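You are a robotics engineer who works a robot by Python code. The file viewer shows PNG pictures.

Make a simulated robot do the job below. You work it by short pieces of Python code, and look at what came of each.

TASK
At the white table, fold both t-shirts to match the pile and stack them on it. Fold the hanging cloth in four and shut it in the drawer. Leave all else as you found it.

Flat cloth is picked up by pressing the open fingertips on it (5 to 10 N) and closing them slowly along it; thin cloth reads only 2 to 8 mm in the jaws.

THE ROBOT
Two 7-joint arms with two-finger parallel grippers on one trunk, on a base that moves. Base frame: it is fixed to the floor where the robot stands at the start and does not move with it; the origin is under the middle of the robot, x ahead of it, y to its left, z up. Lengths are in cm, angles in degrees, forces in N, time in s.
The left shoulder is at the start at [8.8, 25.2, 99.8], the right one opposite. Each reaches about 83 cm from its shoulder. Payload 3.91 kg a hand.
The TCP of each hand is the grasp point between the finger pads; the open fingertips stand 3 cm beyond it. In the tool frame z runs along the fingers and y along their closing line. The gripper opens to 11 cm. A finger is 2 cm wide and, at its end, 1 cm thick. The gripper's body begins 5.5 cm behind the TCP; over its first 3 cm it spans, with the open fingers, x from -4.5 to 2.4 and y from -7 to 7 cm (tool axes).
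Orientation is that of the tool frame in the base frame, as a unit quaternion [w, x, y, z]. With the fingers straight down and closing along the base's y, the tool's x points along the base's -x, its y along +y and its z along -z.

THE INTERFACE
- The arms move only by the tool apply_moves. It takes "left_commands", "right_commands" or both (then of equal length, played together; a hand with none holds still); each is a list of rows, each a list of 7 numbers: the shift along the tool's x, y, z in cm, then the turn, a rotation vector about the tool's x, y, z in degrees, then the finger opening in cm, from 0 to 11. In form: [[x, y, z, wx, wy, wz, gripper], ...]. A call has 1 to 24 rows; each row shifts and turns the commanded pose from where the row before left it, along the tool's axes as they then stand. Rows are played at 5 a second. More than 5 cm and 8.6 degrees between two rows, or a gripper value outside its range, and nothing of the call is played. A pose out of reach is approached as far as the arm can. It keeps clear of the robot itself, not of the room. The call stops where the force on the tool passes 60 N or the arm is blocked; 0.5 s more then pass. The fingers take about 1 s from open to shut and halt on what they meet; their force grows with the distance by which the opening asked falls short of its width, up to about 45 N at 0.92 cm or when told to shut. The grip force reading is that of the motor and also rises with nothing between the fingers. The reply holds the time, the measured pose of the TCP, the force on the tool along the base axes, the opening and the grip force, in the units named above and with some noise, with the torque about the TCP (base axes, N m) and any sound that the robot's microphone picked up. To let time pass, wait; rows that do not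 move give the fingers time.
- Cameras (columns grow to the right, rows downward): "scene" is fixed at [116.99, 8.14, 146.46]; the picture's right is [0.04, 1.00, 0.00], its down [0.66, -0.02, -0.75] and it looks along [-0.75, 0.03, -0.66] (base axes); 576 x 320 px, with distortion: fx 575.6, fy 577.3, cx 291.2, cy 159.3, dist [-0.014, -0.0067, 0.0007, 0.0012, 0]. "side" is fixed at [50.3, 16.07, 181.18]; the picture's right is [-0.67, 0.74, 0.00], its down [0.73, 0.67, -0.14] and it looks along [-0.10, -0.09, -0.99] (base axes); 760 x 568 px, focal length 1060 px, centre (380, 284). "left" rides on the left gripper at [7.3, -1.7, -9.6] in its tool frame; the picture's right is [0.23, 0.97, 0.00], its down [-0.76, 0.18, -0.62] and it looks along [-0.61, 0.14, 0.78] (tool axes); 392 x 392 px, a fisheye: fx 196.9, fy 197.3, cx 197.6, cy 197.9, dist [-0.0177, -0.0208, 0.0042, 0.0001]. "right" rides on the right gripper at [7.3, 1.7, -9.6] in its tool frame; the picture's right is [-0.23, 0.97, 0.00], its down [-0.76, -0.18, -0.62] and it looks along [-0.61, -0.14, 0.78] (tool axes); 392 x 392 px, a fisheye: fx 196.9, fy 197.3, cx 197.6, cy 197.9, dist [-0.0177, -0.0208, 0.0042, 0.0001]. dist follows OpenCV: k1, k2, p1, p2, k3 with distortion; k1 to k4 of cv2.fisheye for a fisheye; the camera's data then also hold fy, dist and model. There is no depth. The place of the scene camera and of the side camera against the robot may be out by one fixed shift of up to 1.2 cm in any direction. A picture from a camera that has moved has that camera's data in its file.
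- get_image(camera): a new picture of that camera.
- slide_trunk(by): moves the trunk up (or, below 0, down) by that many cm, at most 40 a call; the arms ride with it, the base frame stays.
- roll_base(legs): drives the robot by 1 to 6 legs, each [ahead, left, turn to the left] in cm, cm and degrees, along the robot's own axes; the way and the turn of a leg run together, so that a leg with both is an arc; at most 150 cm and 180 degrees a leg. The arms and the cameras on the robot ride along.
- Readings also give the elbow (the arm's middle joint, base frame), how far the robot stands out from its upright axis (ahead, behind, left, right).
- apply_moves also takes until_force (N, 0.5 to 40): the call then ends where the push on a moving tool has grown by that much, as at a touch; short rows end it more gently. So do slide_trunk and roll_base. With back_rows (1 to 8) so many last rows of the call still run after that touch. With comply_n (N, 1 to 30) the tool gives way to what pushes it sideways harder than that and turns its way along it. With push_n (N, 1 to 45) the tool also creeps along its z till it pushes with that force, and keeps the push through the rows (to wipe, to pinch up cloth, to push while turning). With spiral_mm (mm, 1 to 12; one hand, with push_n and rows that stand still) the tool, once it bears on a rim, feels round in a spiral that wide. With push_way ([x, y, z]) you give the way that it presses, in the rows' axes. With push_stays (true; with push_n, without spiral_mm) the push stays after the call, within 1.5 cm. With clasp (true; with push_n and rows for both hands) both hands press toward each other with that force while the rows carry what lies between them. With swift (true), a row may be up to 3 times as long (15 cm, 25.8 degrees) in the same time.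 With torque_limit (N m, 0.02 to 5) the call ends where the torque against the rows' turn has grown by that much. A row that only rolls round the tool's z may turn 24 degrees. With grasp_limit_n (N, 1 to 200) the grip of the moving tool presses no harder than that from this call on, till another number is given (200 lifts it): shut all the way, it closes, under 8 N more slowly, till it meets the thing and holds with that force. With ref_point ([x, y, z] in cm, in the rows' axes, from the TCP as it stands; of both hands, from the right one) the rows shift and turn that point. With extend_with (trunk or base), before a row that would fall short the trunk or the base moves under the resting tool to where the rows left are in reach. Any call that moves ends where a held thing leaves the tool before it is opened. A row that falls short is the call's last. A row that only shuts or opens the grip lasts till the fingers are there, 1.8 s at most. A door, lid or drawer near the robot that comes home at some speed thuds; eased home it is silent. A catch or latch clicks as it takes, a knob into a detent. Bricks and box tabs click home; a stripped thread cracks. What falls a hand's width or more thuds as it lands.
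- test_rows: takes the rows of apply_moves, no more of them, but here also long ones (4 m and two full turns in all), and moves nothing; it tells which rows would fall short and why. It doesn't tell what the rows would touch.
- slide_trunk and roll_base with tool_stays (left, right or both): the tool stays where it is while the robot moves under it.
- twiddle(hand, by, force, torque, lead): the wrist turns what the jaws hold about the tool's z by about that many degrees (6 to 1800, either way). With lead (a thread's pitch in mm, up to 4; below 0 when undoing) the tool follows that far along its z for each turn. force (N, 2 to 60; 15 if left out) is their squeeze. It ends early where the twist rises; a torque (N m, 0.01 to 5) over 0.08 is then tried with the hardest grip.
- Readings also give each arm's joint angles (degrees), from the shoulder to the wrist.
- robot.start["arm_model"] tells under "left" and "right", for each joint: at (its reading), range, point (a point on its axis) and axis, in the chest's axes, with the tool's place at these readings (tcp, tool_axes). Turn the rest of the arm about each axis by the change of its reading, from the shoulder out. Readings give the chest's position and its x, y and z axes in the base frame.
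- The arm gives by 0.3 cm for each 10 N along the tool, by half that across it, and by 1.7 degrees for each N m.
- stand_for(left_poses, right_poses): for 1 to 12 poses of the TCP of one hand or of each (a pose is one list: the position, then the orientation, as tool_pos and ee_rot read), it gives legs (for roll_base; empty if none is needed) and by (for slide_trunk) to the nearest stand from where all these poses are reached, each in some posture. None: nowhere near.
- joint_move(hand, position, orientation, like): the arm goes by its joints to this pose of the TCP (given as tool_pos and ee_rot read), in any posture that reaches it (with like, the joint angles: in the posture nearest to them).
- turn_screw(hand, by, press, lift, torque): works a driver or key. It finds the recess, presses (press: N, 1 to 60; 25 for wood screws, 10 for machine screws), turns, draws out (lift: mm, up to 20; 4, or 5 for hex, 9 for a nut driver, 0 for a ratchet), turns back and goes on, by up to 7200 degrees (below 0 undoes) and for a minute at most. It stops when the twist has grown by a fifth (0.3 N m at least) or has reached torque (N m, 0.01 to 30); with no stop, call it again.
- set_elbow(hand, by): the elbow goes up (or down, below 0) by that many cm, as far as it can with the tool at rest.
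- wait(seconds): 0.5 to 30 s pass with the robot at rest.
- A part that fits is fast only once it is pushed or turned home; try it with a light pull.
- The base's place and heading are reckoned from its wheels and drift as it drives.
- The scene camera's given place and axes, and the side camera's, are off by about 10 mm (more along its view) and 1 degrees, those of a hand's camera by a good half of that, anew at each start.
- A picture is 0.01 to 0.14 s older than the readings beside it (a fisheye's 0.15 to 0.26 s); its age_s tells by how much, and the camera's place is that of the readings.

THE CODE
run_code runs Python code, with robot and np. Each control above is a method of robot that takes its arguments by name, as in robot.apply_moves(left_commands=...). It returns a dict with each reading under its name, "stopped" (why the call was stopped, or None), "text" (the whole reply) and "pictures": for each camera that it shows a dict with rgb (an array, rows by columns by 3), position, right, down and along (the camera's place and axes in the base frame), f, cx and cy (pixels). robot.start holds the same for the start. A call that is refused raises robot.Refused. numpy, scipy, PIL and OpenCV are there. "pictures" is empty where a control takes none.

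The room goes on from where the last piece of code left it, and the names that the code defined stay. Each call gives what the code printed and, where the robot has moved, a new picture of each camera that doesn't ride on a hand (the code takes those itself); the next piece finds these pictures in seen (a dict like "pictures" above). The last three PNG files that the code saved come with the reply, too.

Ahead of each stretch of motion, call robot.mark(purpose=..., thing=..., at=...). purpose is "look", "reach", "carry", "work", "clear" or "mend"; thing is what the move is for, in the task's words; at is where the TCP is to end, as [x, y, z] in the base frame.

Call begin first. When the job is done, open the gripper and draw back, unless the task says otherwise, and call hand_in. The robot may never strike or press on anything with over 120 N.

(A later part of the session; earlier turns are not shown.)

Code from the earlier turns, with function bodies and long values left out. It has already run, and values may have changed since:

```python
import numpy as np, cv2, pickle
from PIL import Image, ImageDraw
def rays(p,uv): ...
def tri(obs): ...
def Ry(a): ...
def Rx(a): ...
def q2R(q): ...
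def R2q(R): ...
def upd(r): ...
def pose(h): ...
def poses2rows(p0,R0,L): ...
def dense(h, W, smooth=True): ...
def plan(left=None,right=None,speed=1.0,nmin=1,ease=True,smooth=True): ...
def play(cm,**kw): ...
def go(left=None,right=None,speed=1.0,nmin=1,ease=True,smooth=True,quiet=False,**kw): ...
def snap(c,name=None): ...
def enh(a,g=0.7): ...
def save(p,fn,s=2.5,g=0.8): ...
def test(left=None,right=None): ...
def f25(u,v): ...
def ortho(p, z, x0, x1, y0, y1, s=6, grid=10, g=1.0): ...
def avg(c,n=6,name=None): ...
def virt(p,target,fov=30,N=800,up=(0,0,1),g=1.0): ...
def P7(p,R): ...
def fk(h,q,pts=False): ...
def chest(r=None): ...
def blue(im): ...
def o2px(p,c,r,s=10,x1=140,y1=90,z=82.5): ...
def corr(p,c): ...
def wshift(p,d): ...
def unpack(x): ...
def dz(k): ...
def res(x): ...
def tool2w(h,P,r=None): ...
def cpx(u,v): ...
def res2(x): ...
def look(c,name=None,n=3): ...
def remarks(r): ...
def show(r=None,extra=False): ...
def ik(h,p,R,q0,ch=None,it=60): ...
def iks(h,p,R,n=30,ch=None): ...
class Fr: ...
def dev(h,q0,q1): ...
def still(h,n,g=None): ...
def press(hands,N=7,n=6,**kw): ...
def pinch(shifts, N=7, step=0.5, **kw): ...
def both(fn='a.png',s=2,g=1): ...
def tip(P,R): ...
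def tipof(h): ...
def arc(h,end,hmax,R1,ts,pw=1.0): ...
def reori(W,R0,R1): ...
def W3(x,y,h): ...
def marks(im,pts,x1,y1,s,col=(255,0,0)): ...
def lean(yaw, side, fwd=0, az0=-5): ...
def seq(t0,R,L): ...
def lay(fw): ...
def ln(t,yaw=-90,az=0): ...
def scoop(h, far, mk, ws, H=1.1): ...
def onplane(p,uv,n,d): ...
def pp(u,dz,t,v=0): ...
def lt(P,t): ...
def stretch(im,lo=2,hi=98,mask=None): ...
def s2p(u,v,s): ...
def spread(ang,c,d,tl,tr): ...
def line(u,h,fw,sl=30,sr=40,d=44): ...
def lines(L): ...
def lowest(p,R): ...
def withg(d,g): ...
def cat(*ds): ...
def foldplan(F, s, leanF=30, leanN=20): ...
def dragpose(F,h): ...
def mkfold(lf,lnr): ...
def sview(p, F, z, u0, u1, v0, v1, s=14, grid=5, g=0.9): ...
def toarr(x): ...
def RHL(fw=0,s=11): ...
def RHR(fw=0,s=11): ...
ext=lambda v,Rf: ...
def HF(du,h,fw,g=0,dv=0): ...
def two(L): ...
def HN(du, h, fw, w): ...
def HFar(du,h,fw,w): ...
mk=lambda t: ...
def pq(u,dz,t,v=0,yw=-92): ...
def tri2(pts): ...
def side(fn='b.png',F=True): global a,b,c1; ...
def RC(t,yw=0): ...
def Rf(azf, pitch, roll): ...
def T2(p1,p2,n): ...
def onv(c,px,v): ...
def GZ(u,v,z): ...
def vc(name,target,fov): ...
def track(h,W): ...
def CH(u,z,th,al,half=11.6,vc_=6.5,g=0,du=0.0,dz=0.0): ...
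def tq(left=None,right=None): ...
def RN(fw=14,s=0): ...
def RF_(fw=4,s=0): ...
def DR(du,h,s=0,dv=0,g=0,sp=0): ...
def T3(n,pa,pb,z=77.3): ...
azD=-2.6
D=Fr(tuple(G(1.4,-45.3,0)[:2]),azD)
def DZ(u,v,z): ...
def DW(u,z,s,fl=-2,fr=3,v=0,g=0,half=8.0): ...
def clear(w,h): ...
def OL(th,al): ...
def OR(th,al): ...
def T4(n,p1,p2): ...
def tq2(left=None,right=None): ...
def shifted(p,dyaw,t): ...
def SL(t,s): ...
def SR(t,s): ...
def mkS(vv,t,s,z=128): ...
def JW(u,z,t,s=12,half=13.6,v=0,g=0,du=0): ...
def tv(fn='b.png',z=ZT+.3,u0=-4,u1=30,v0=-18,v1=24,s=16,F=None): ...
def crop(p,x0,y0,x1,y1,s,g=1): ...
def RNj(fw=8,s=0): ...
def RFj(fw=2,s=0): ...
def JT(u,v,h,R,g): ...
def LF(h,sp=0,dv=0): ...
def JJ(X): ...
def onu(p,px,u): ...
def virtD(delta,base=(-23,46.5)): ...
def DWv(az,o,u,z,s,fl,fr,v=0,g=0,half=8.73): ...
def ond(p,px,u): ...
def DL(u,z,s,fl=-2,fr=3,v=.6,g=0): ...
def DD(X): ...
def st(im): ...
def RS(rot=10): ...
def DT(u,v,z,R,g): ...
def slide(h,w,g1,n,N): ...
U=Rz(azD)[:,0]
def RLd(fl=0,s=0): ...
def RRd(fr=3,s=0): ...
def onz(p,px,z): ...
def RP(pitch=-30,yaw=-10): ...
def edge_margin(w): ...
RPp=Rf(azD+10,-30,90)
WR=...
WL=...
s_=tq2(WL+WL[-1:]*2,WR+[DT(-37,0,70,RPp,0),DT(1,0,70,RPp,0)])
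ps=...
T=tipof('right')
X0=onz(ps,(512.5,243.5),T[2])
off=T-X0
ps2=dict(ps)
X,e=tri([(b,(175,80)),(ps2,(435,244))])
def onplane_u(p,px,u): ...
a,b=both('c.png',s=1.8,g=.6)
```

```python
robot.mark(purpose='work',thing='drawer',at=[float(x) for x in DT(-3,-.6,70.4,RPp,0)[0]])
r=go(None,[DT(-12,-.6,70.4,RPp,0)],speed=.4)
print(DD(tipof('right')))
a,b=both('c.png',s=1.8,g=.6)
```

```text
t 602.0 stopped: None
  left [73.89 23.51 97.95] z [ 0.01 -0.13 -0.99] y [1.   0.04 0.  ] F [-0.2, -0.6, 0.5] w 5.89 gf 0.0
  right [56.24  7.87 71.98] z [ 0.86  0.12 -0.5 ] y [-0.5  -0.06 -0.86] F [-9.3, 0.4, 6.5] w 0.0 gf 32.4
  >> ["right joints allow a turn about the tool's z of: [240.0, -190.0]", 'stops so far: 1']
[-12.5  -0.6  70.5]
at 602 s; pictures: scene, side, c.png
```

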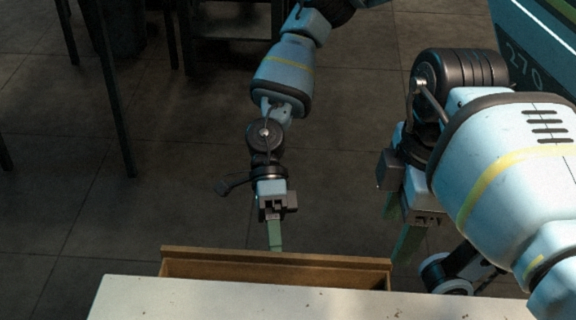

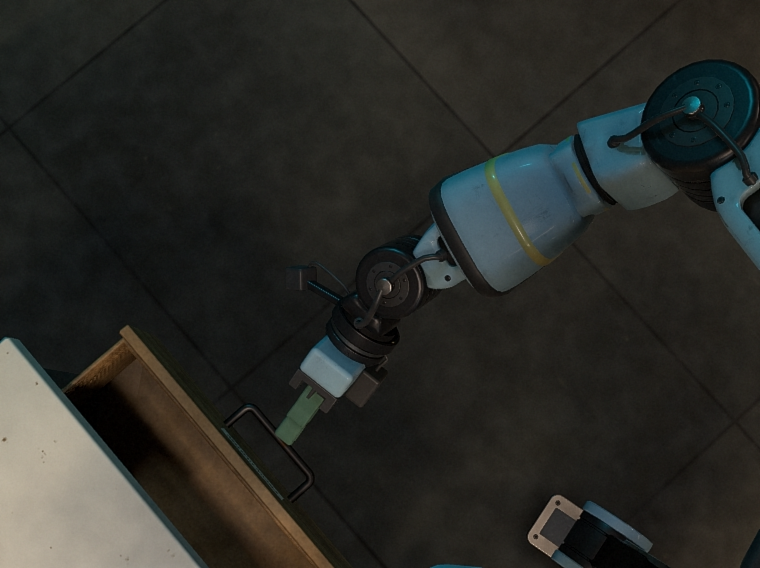

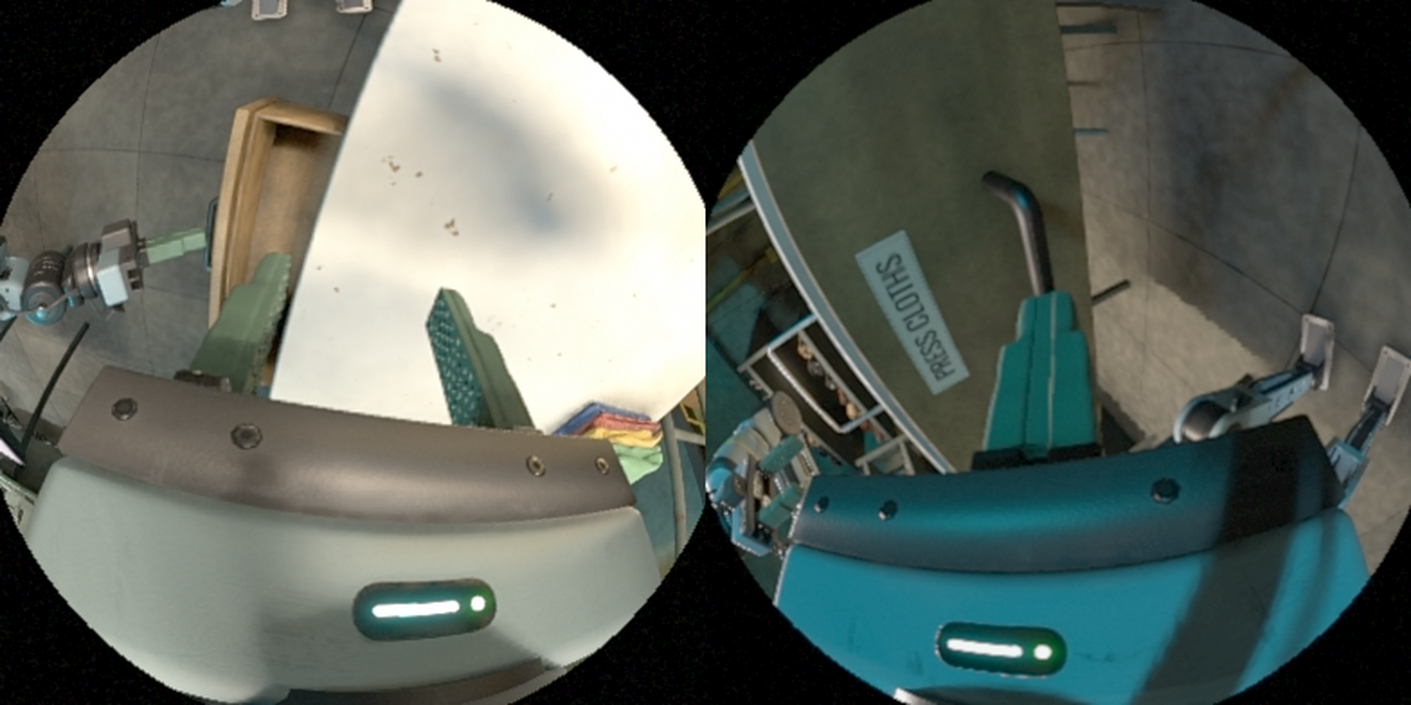

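```python
r=go(None,[DT(1.0,-.6,70.4,RPp,0)],speed=.3,until_force=14)
print(DD(tipof('right'))); print(r['text'][-600:])
a,b=both('c.png',s=1.8,g=.6)
```

```text
t 606.9 stopped: stopped in row 8 (right hand): the force on the tool changed by as much as was asked; the commanded pose now lies on the row's line, as far along as the tool got
  left [73.93 23.52 97.95] z [ 0.01 -0.13 -0.99] y [1.   0.04 0.  ] F [-0.2, -0.6, 0.1] w 5.89 gf 0.0
  right [65.82  7.43 72.01] z [ 0.86  0.11 -0.51] y [-0.5  -0.07 -0.86] F [-4.6, -0.4, 5.3] w 0.0 gf 32.2
heard thud
  >> ["right joints allow a turn about the tool's z of: [240.0, -190.0]", 'heard: thud', 'stops so far: 1', "stopped in row 8 (right hand): the force on the tool changed by as much as was asked; the commanded pose now lies on the row's line, as far along as the tool got"]
[-2.9 -0.7 70.5]
int angles: [84.5, 22.8, -100.4, 73.9, -36.7, 19.6, 0.9]
right_elbow: [24.79, 14.9, 97.2]
right joints allow a turn about the tool's z of: [240.0, -190.0]
trunk travel left (down, up): [-40.7, 10.7]
robot x, y, heading: [50.3, 55.84, -75.4]
stands out: [59.0, 29.0, 52.0, 43.0]
chest position: [51.64, 51.55, 115.29]
chest axes: [[0.2277, -0.8689, -0.4395], [0.9674, 0.2531, 0.0007], [0.1106, -0.4253, 0.8983]]
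heard: thud
stops so far: 1
stopped in row 8 (right hand): the force on the tool changed by as much as was asked; the commanded pose now lies on the row's line, as far along as the tool got
at 607 s; pictures: scene, side, c.png
```

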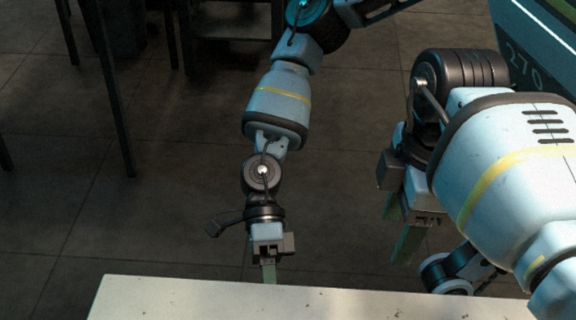

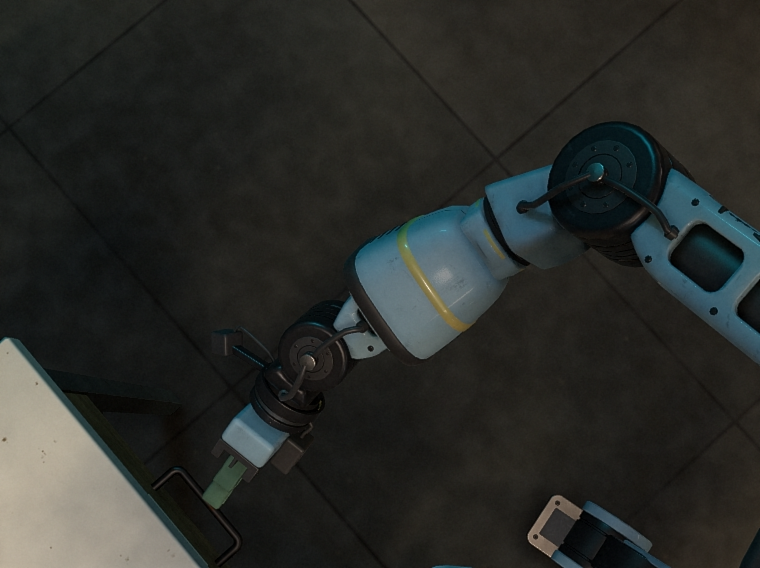

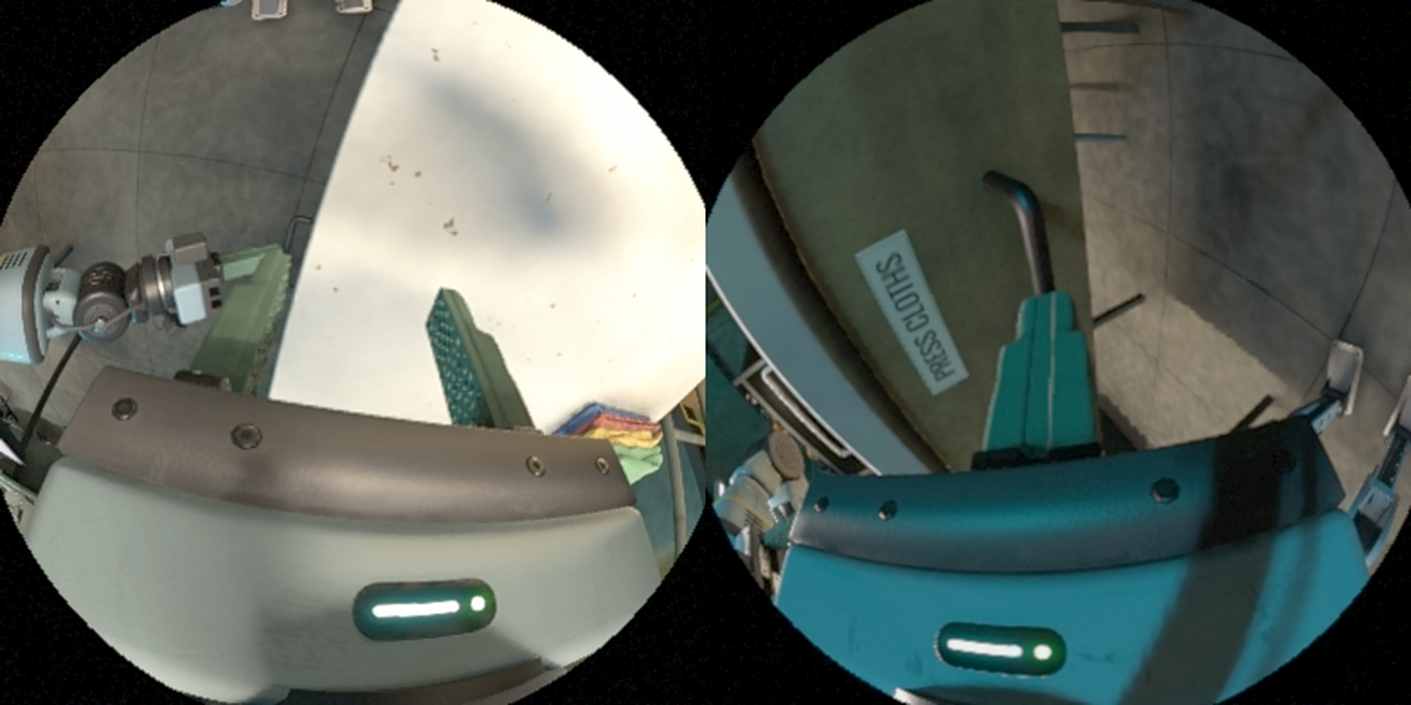

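```python
ps0=look('side',n=4)
W=[DT(-9,-.7,71.5,RPp,1.5),DT(-22,0,80,Rf(azD+8,-36,90),6)]
print(tq2(None,W))
robot.mark(purpose='clear',thing='drawer',at=[float(x) for x in W[-1][0]])
r=go(None,W,speed=.6)
a,b=both('c.png',s=1.8,g=.6); ps=look('side',n=4)
Image.fromarray(np.hstack([np.asarray(crop(ps0,0,330,260,568,3,.5)),np.asarray(crop(ps,0,330,260,568,3,.5))])).save('a.png')
a=look('left',n=6); crop(a,290,200,392,290,9,1.1).save('b.png')
```

```text
every row is in reach
t 609.0 stopped: None
  left [73.98 23.49 97.91] z [ 0.01 -0.13 -0.99] y [1.   0.04 0.  ] F [-0.2, -0.8, 0.2] w 5.89 gf 0.0
  right [47.01  9.1  81.49] z [ 0.81  0.07 -0.58] y [-0.58 -0.06 -0.81] F [0.8, -1.8, 1.7] w 5.98 gf 0.0
  >> ["right joints allow a turn about the tool's z of: [230.0, -200.0]", 'stops so far: 1']
at 609 s; pictures: scene, side, c.png, a.png, b.png
```

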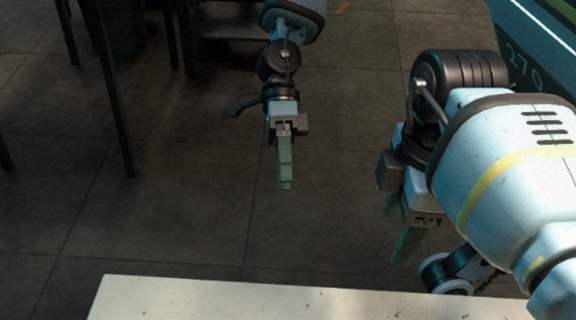

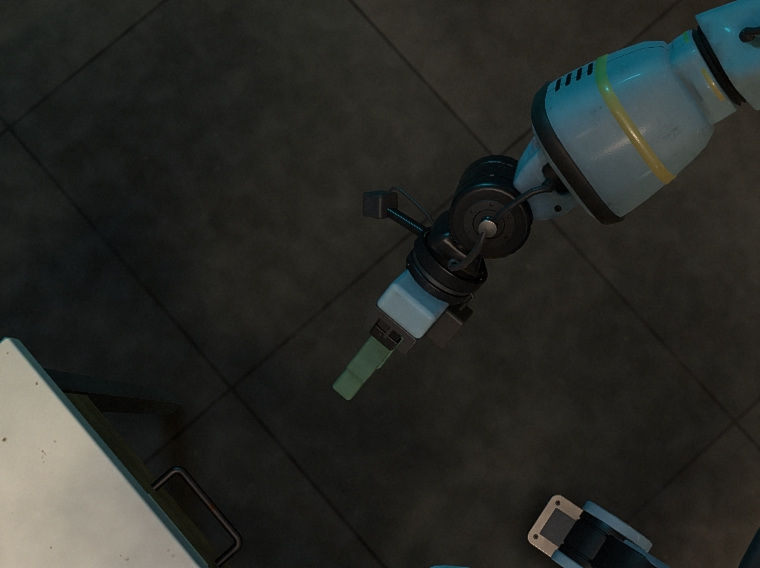

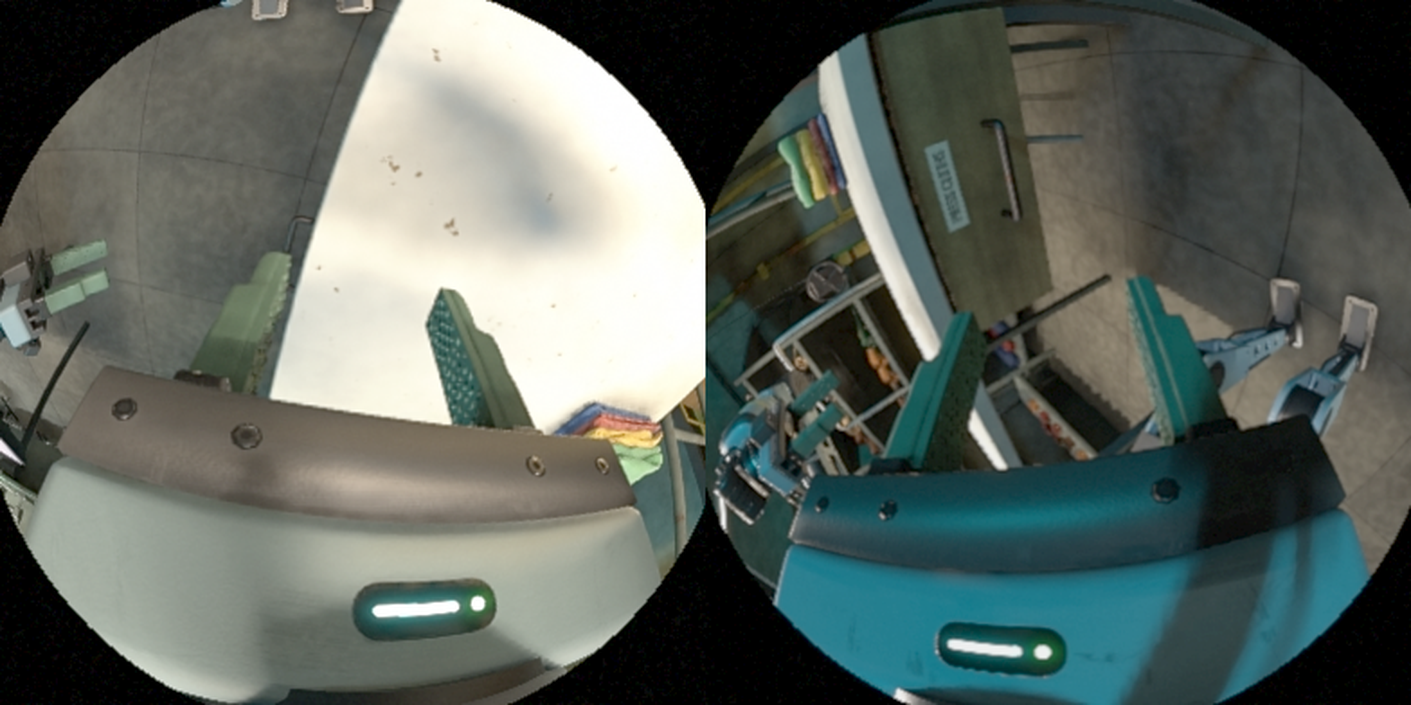

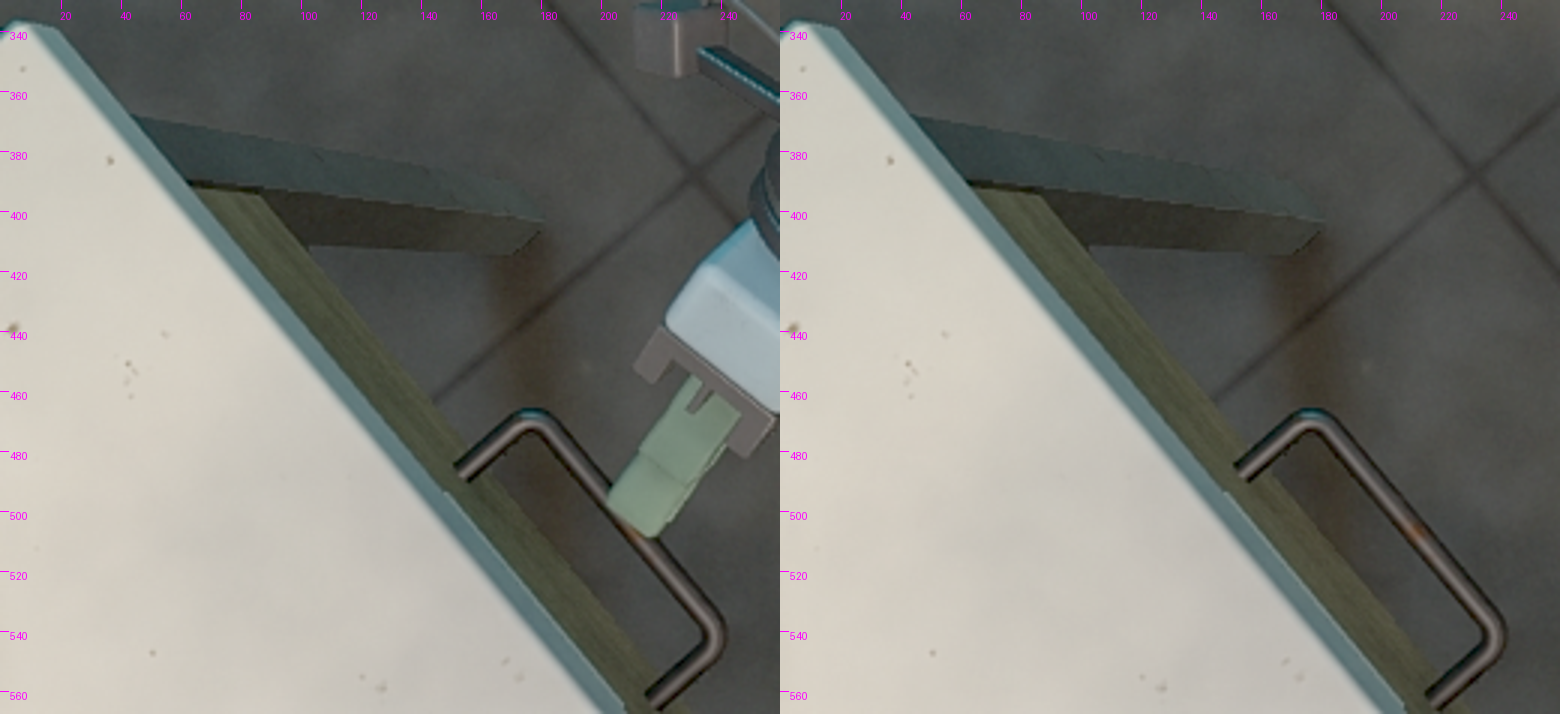

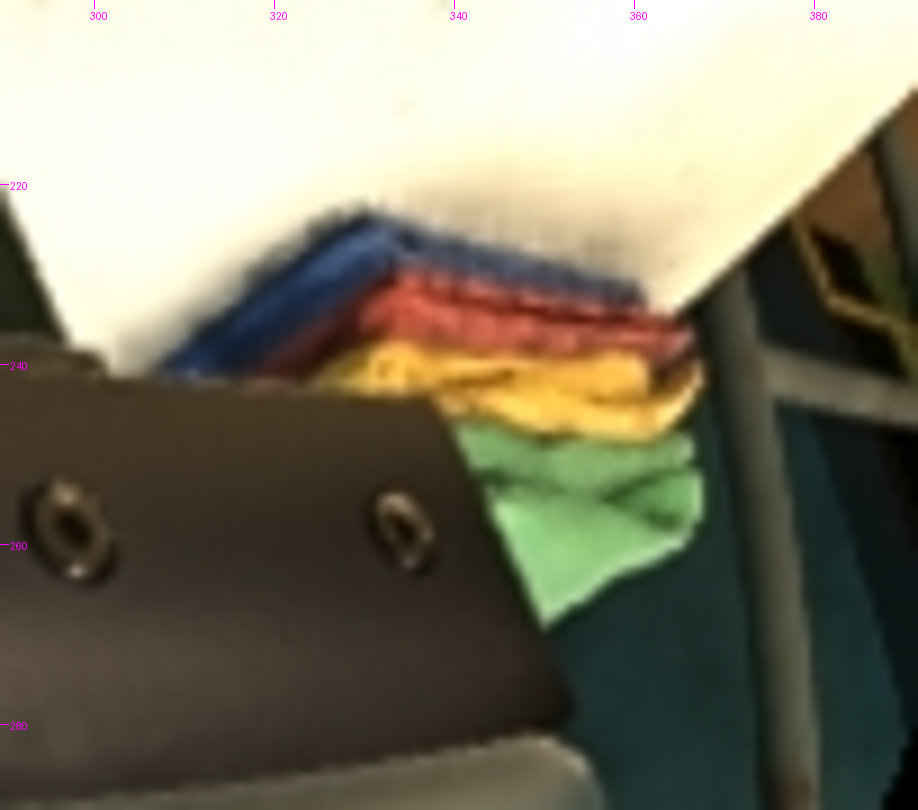

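Request:
hand_in()

```text
Handed in.
```

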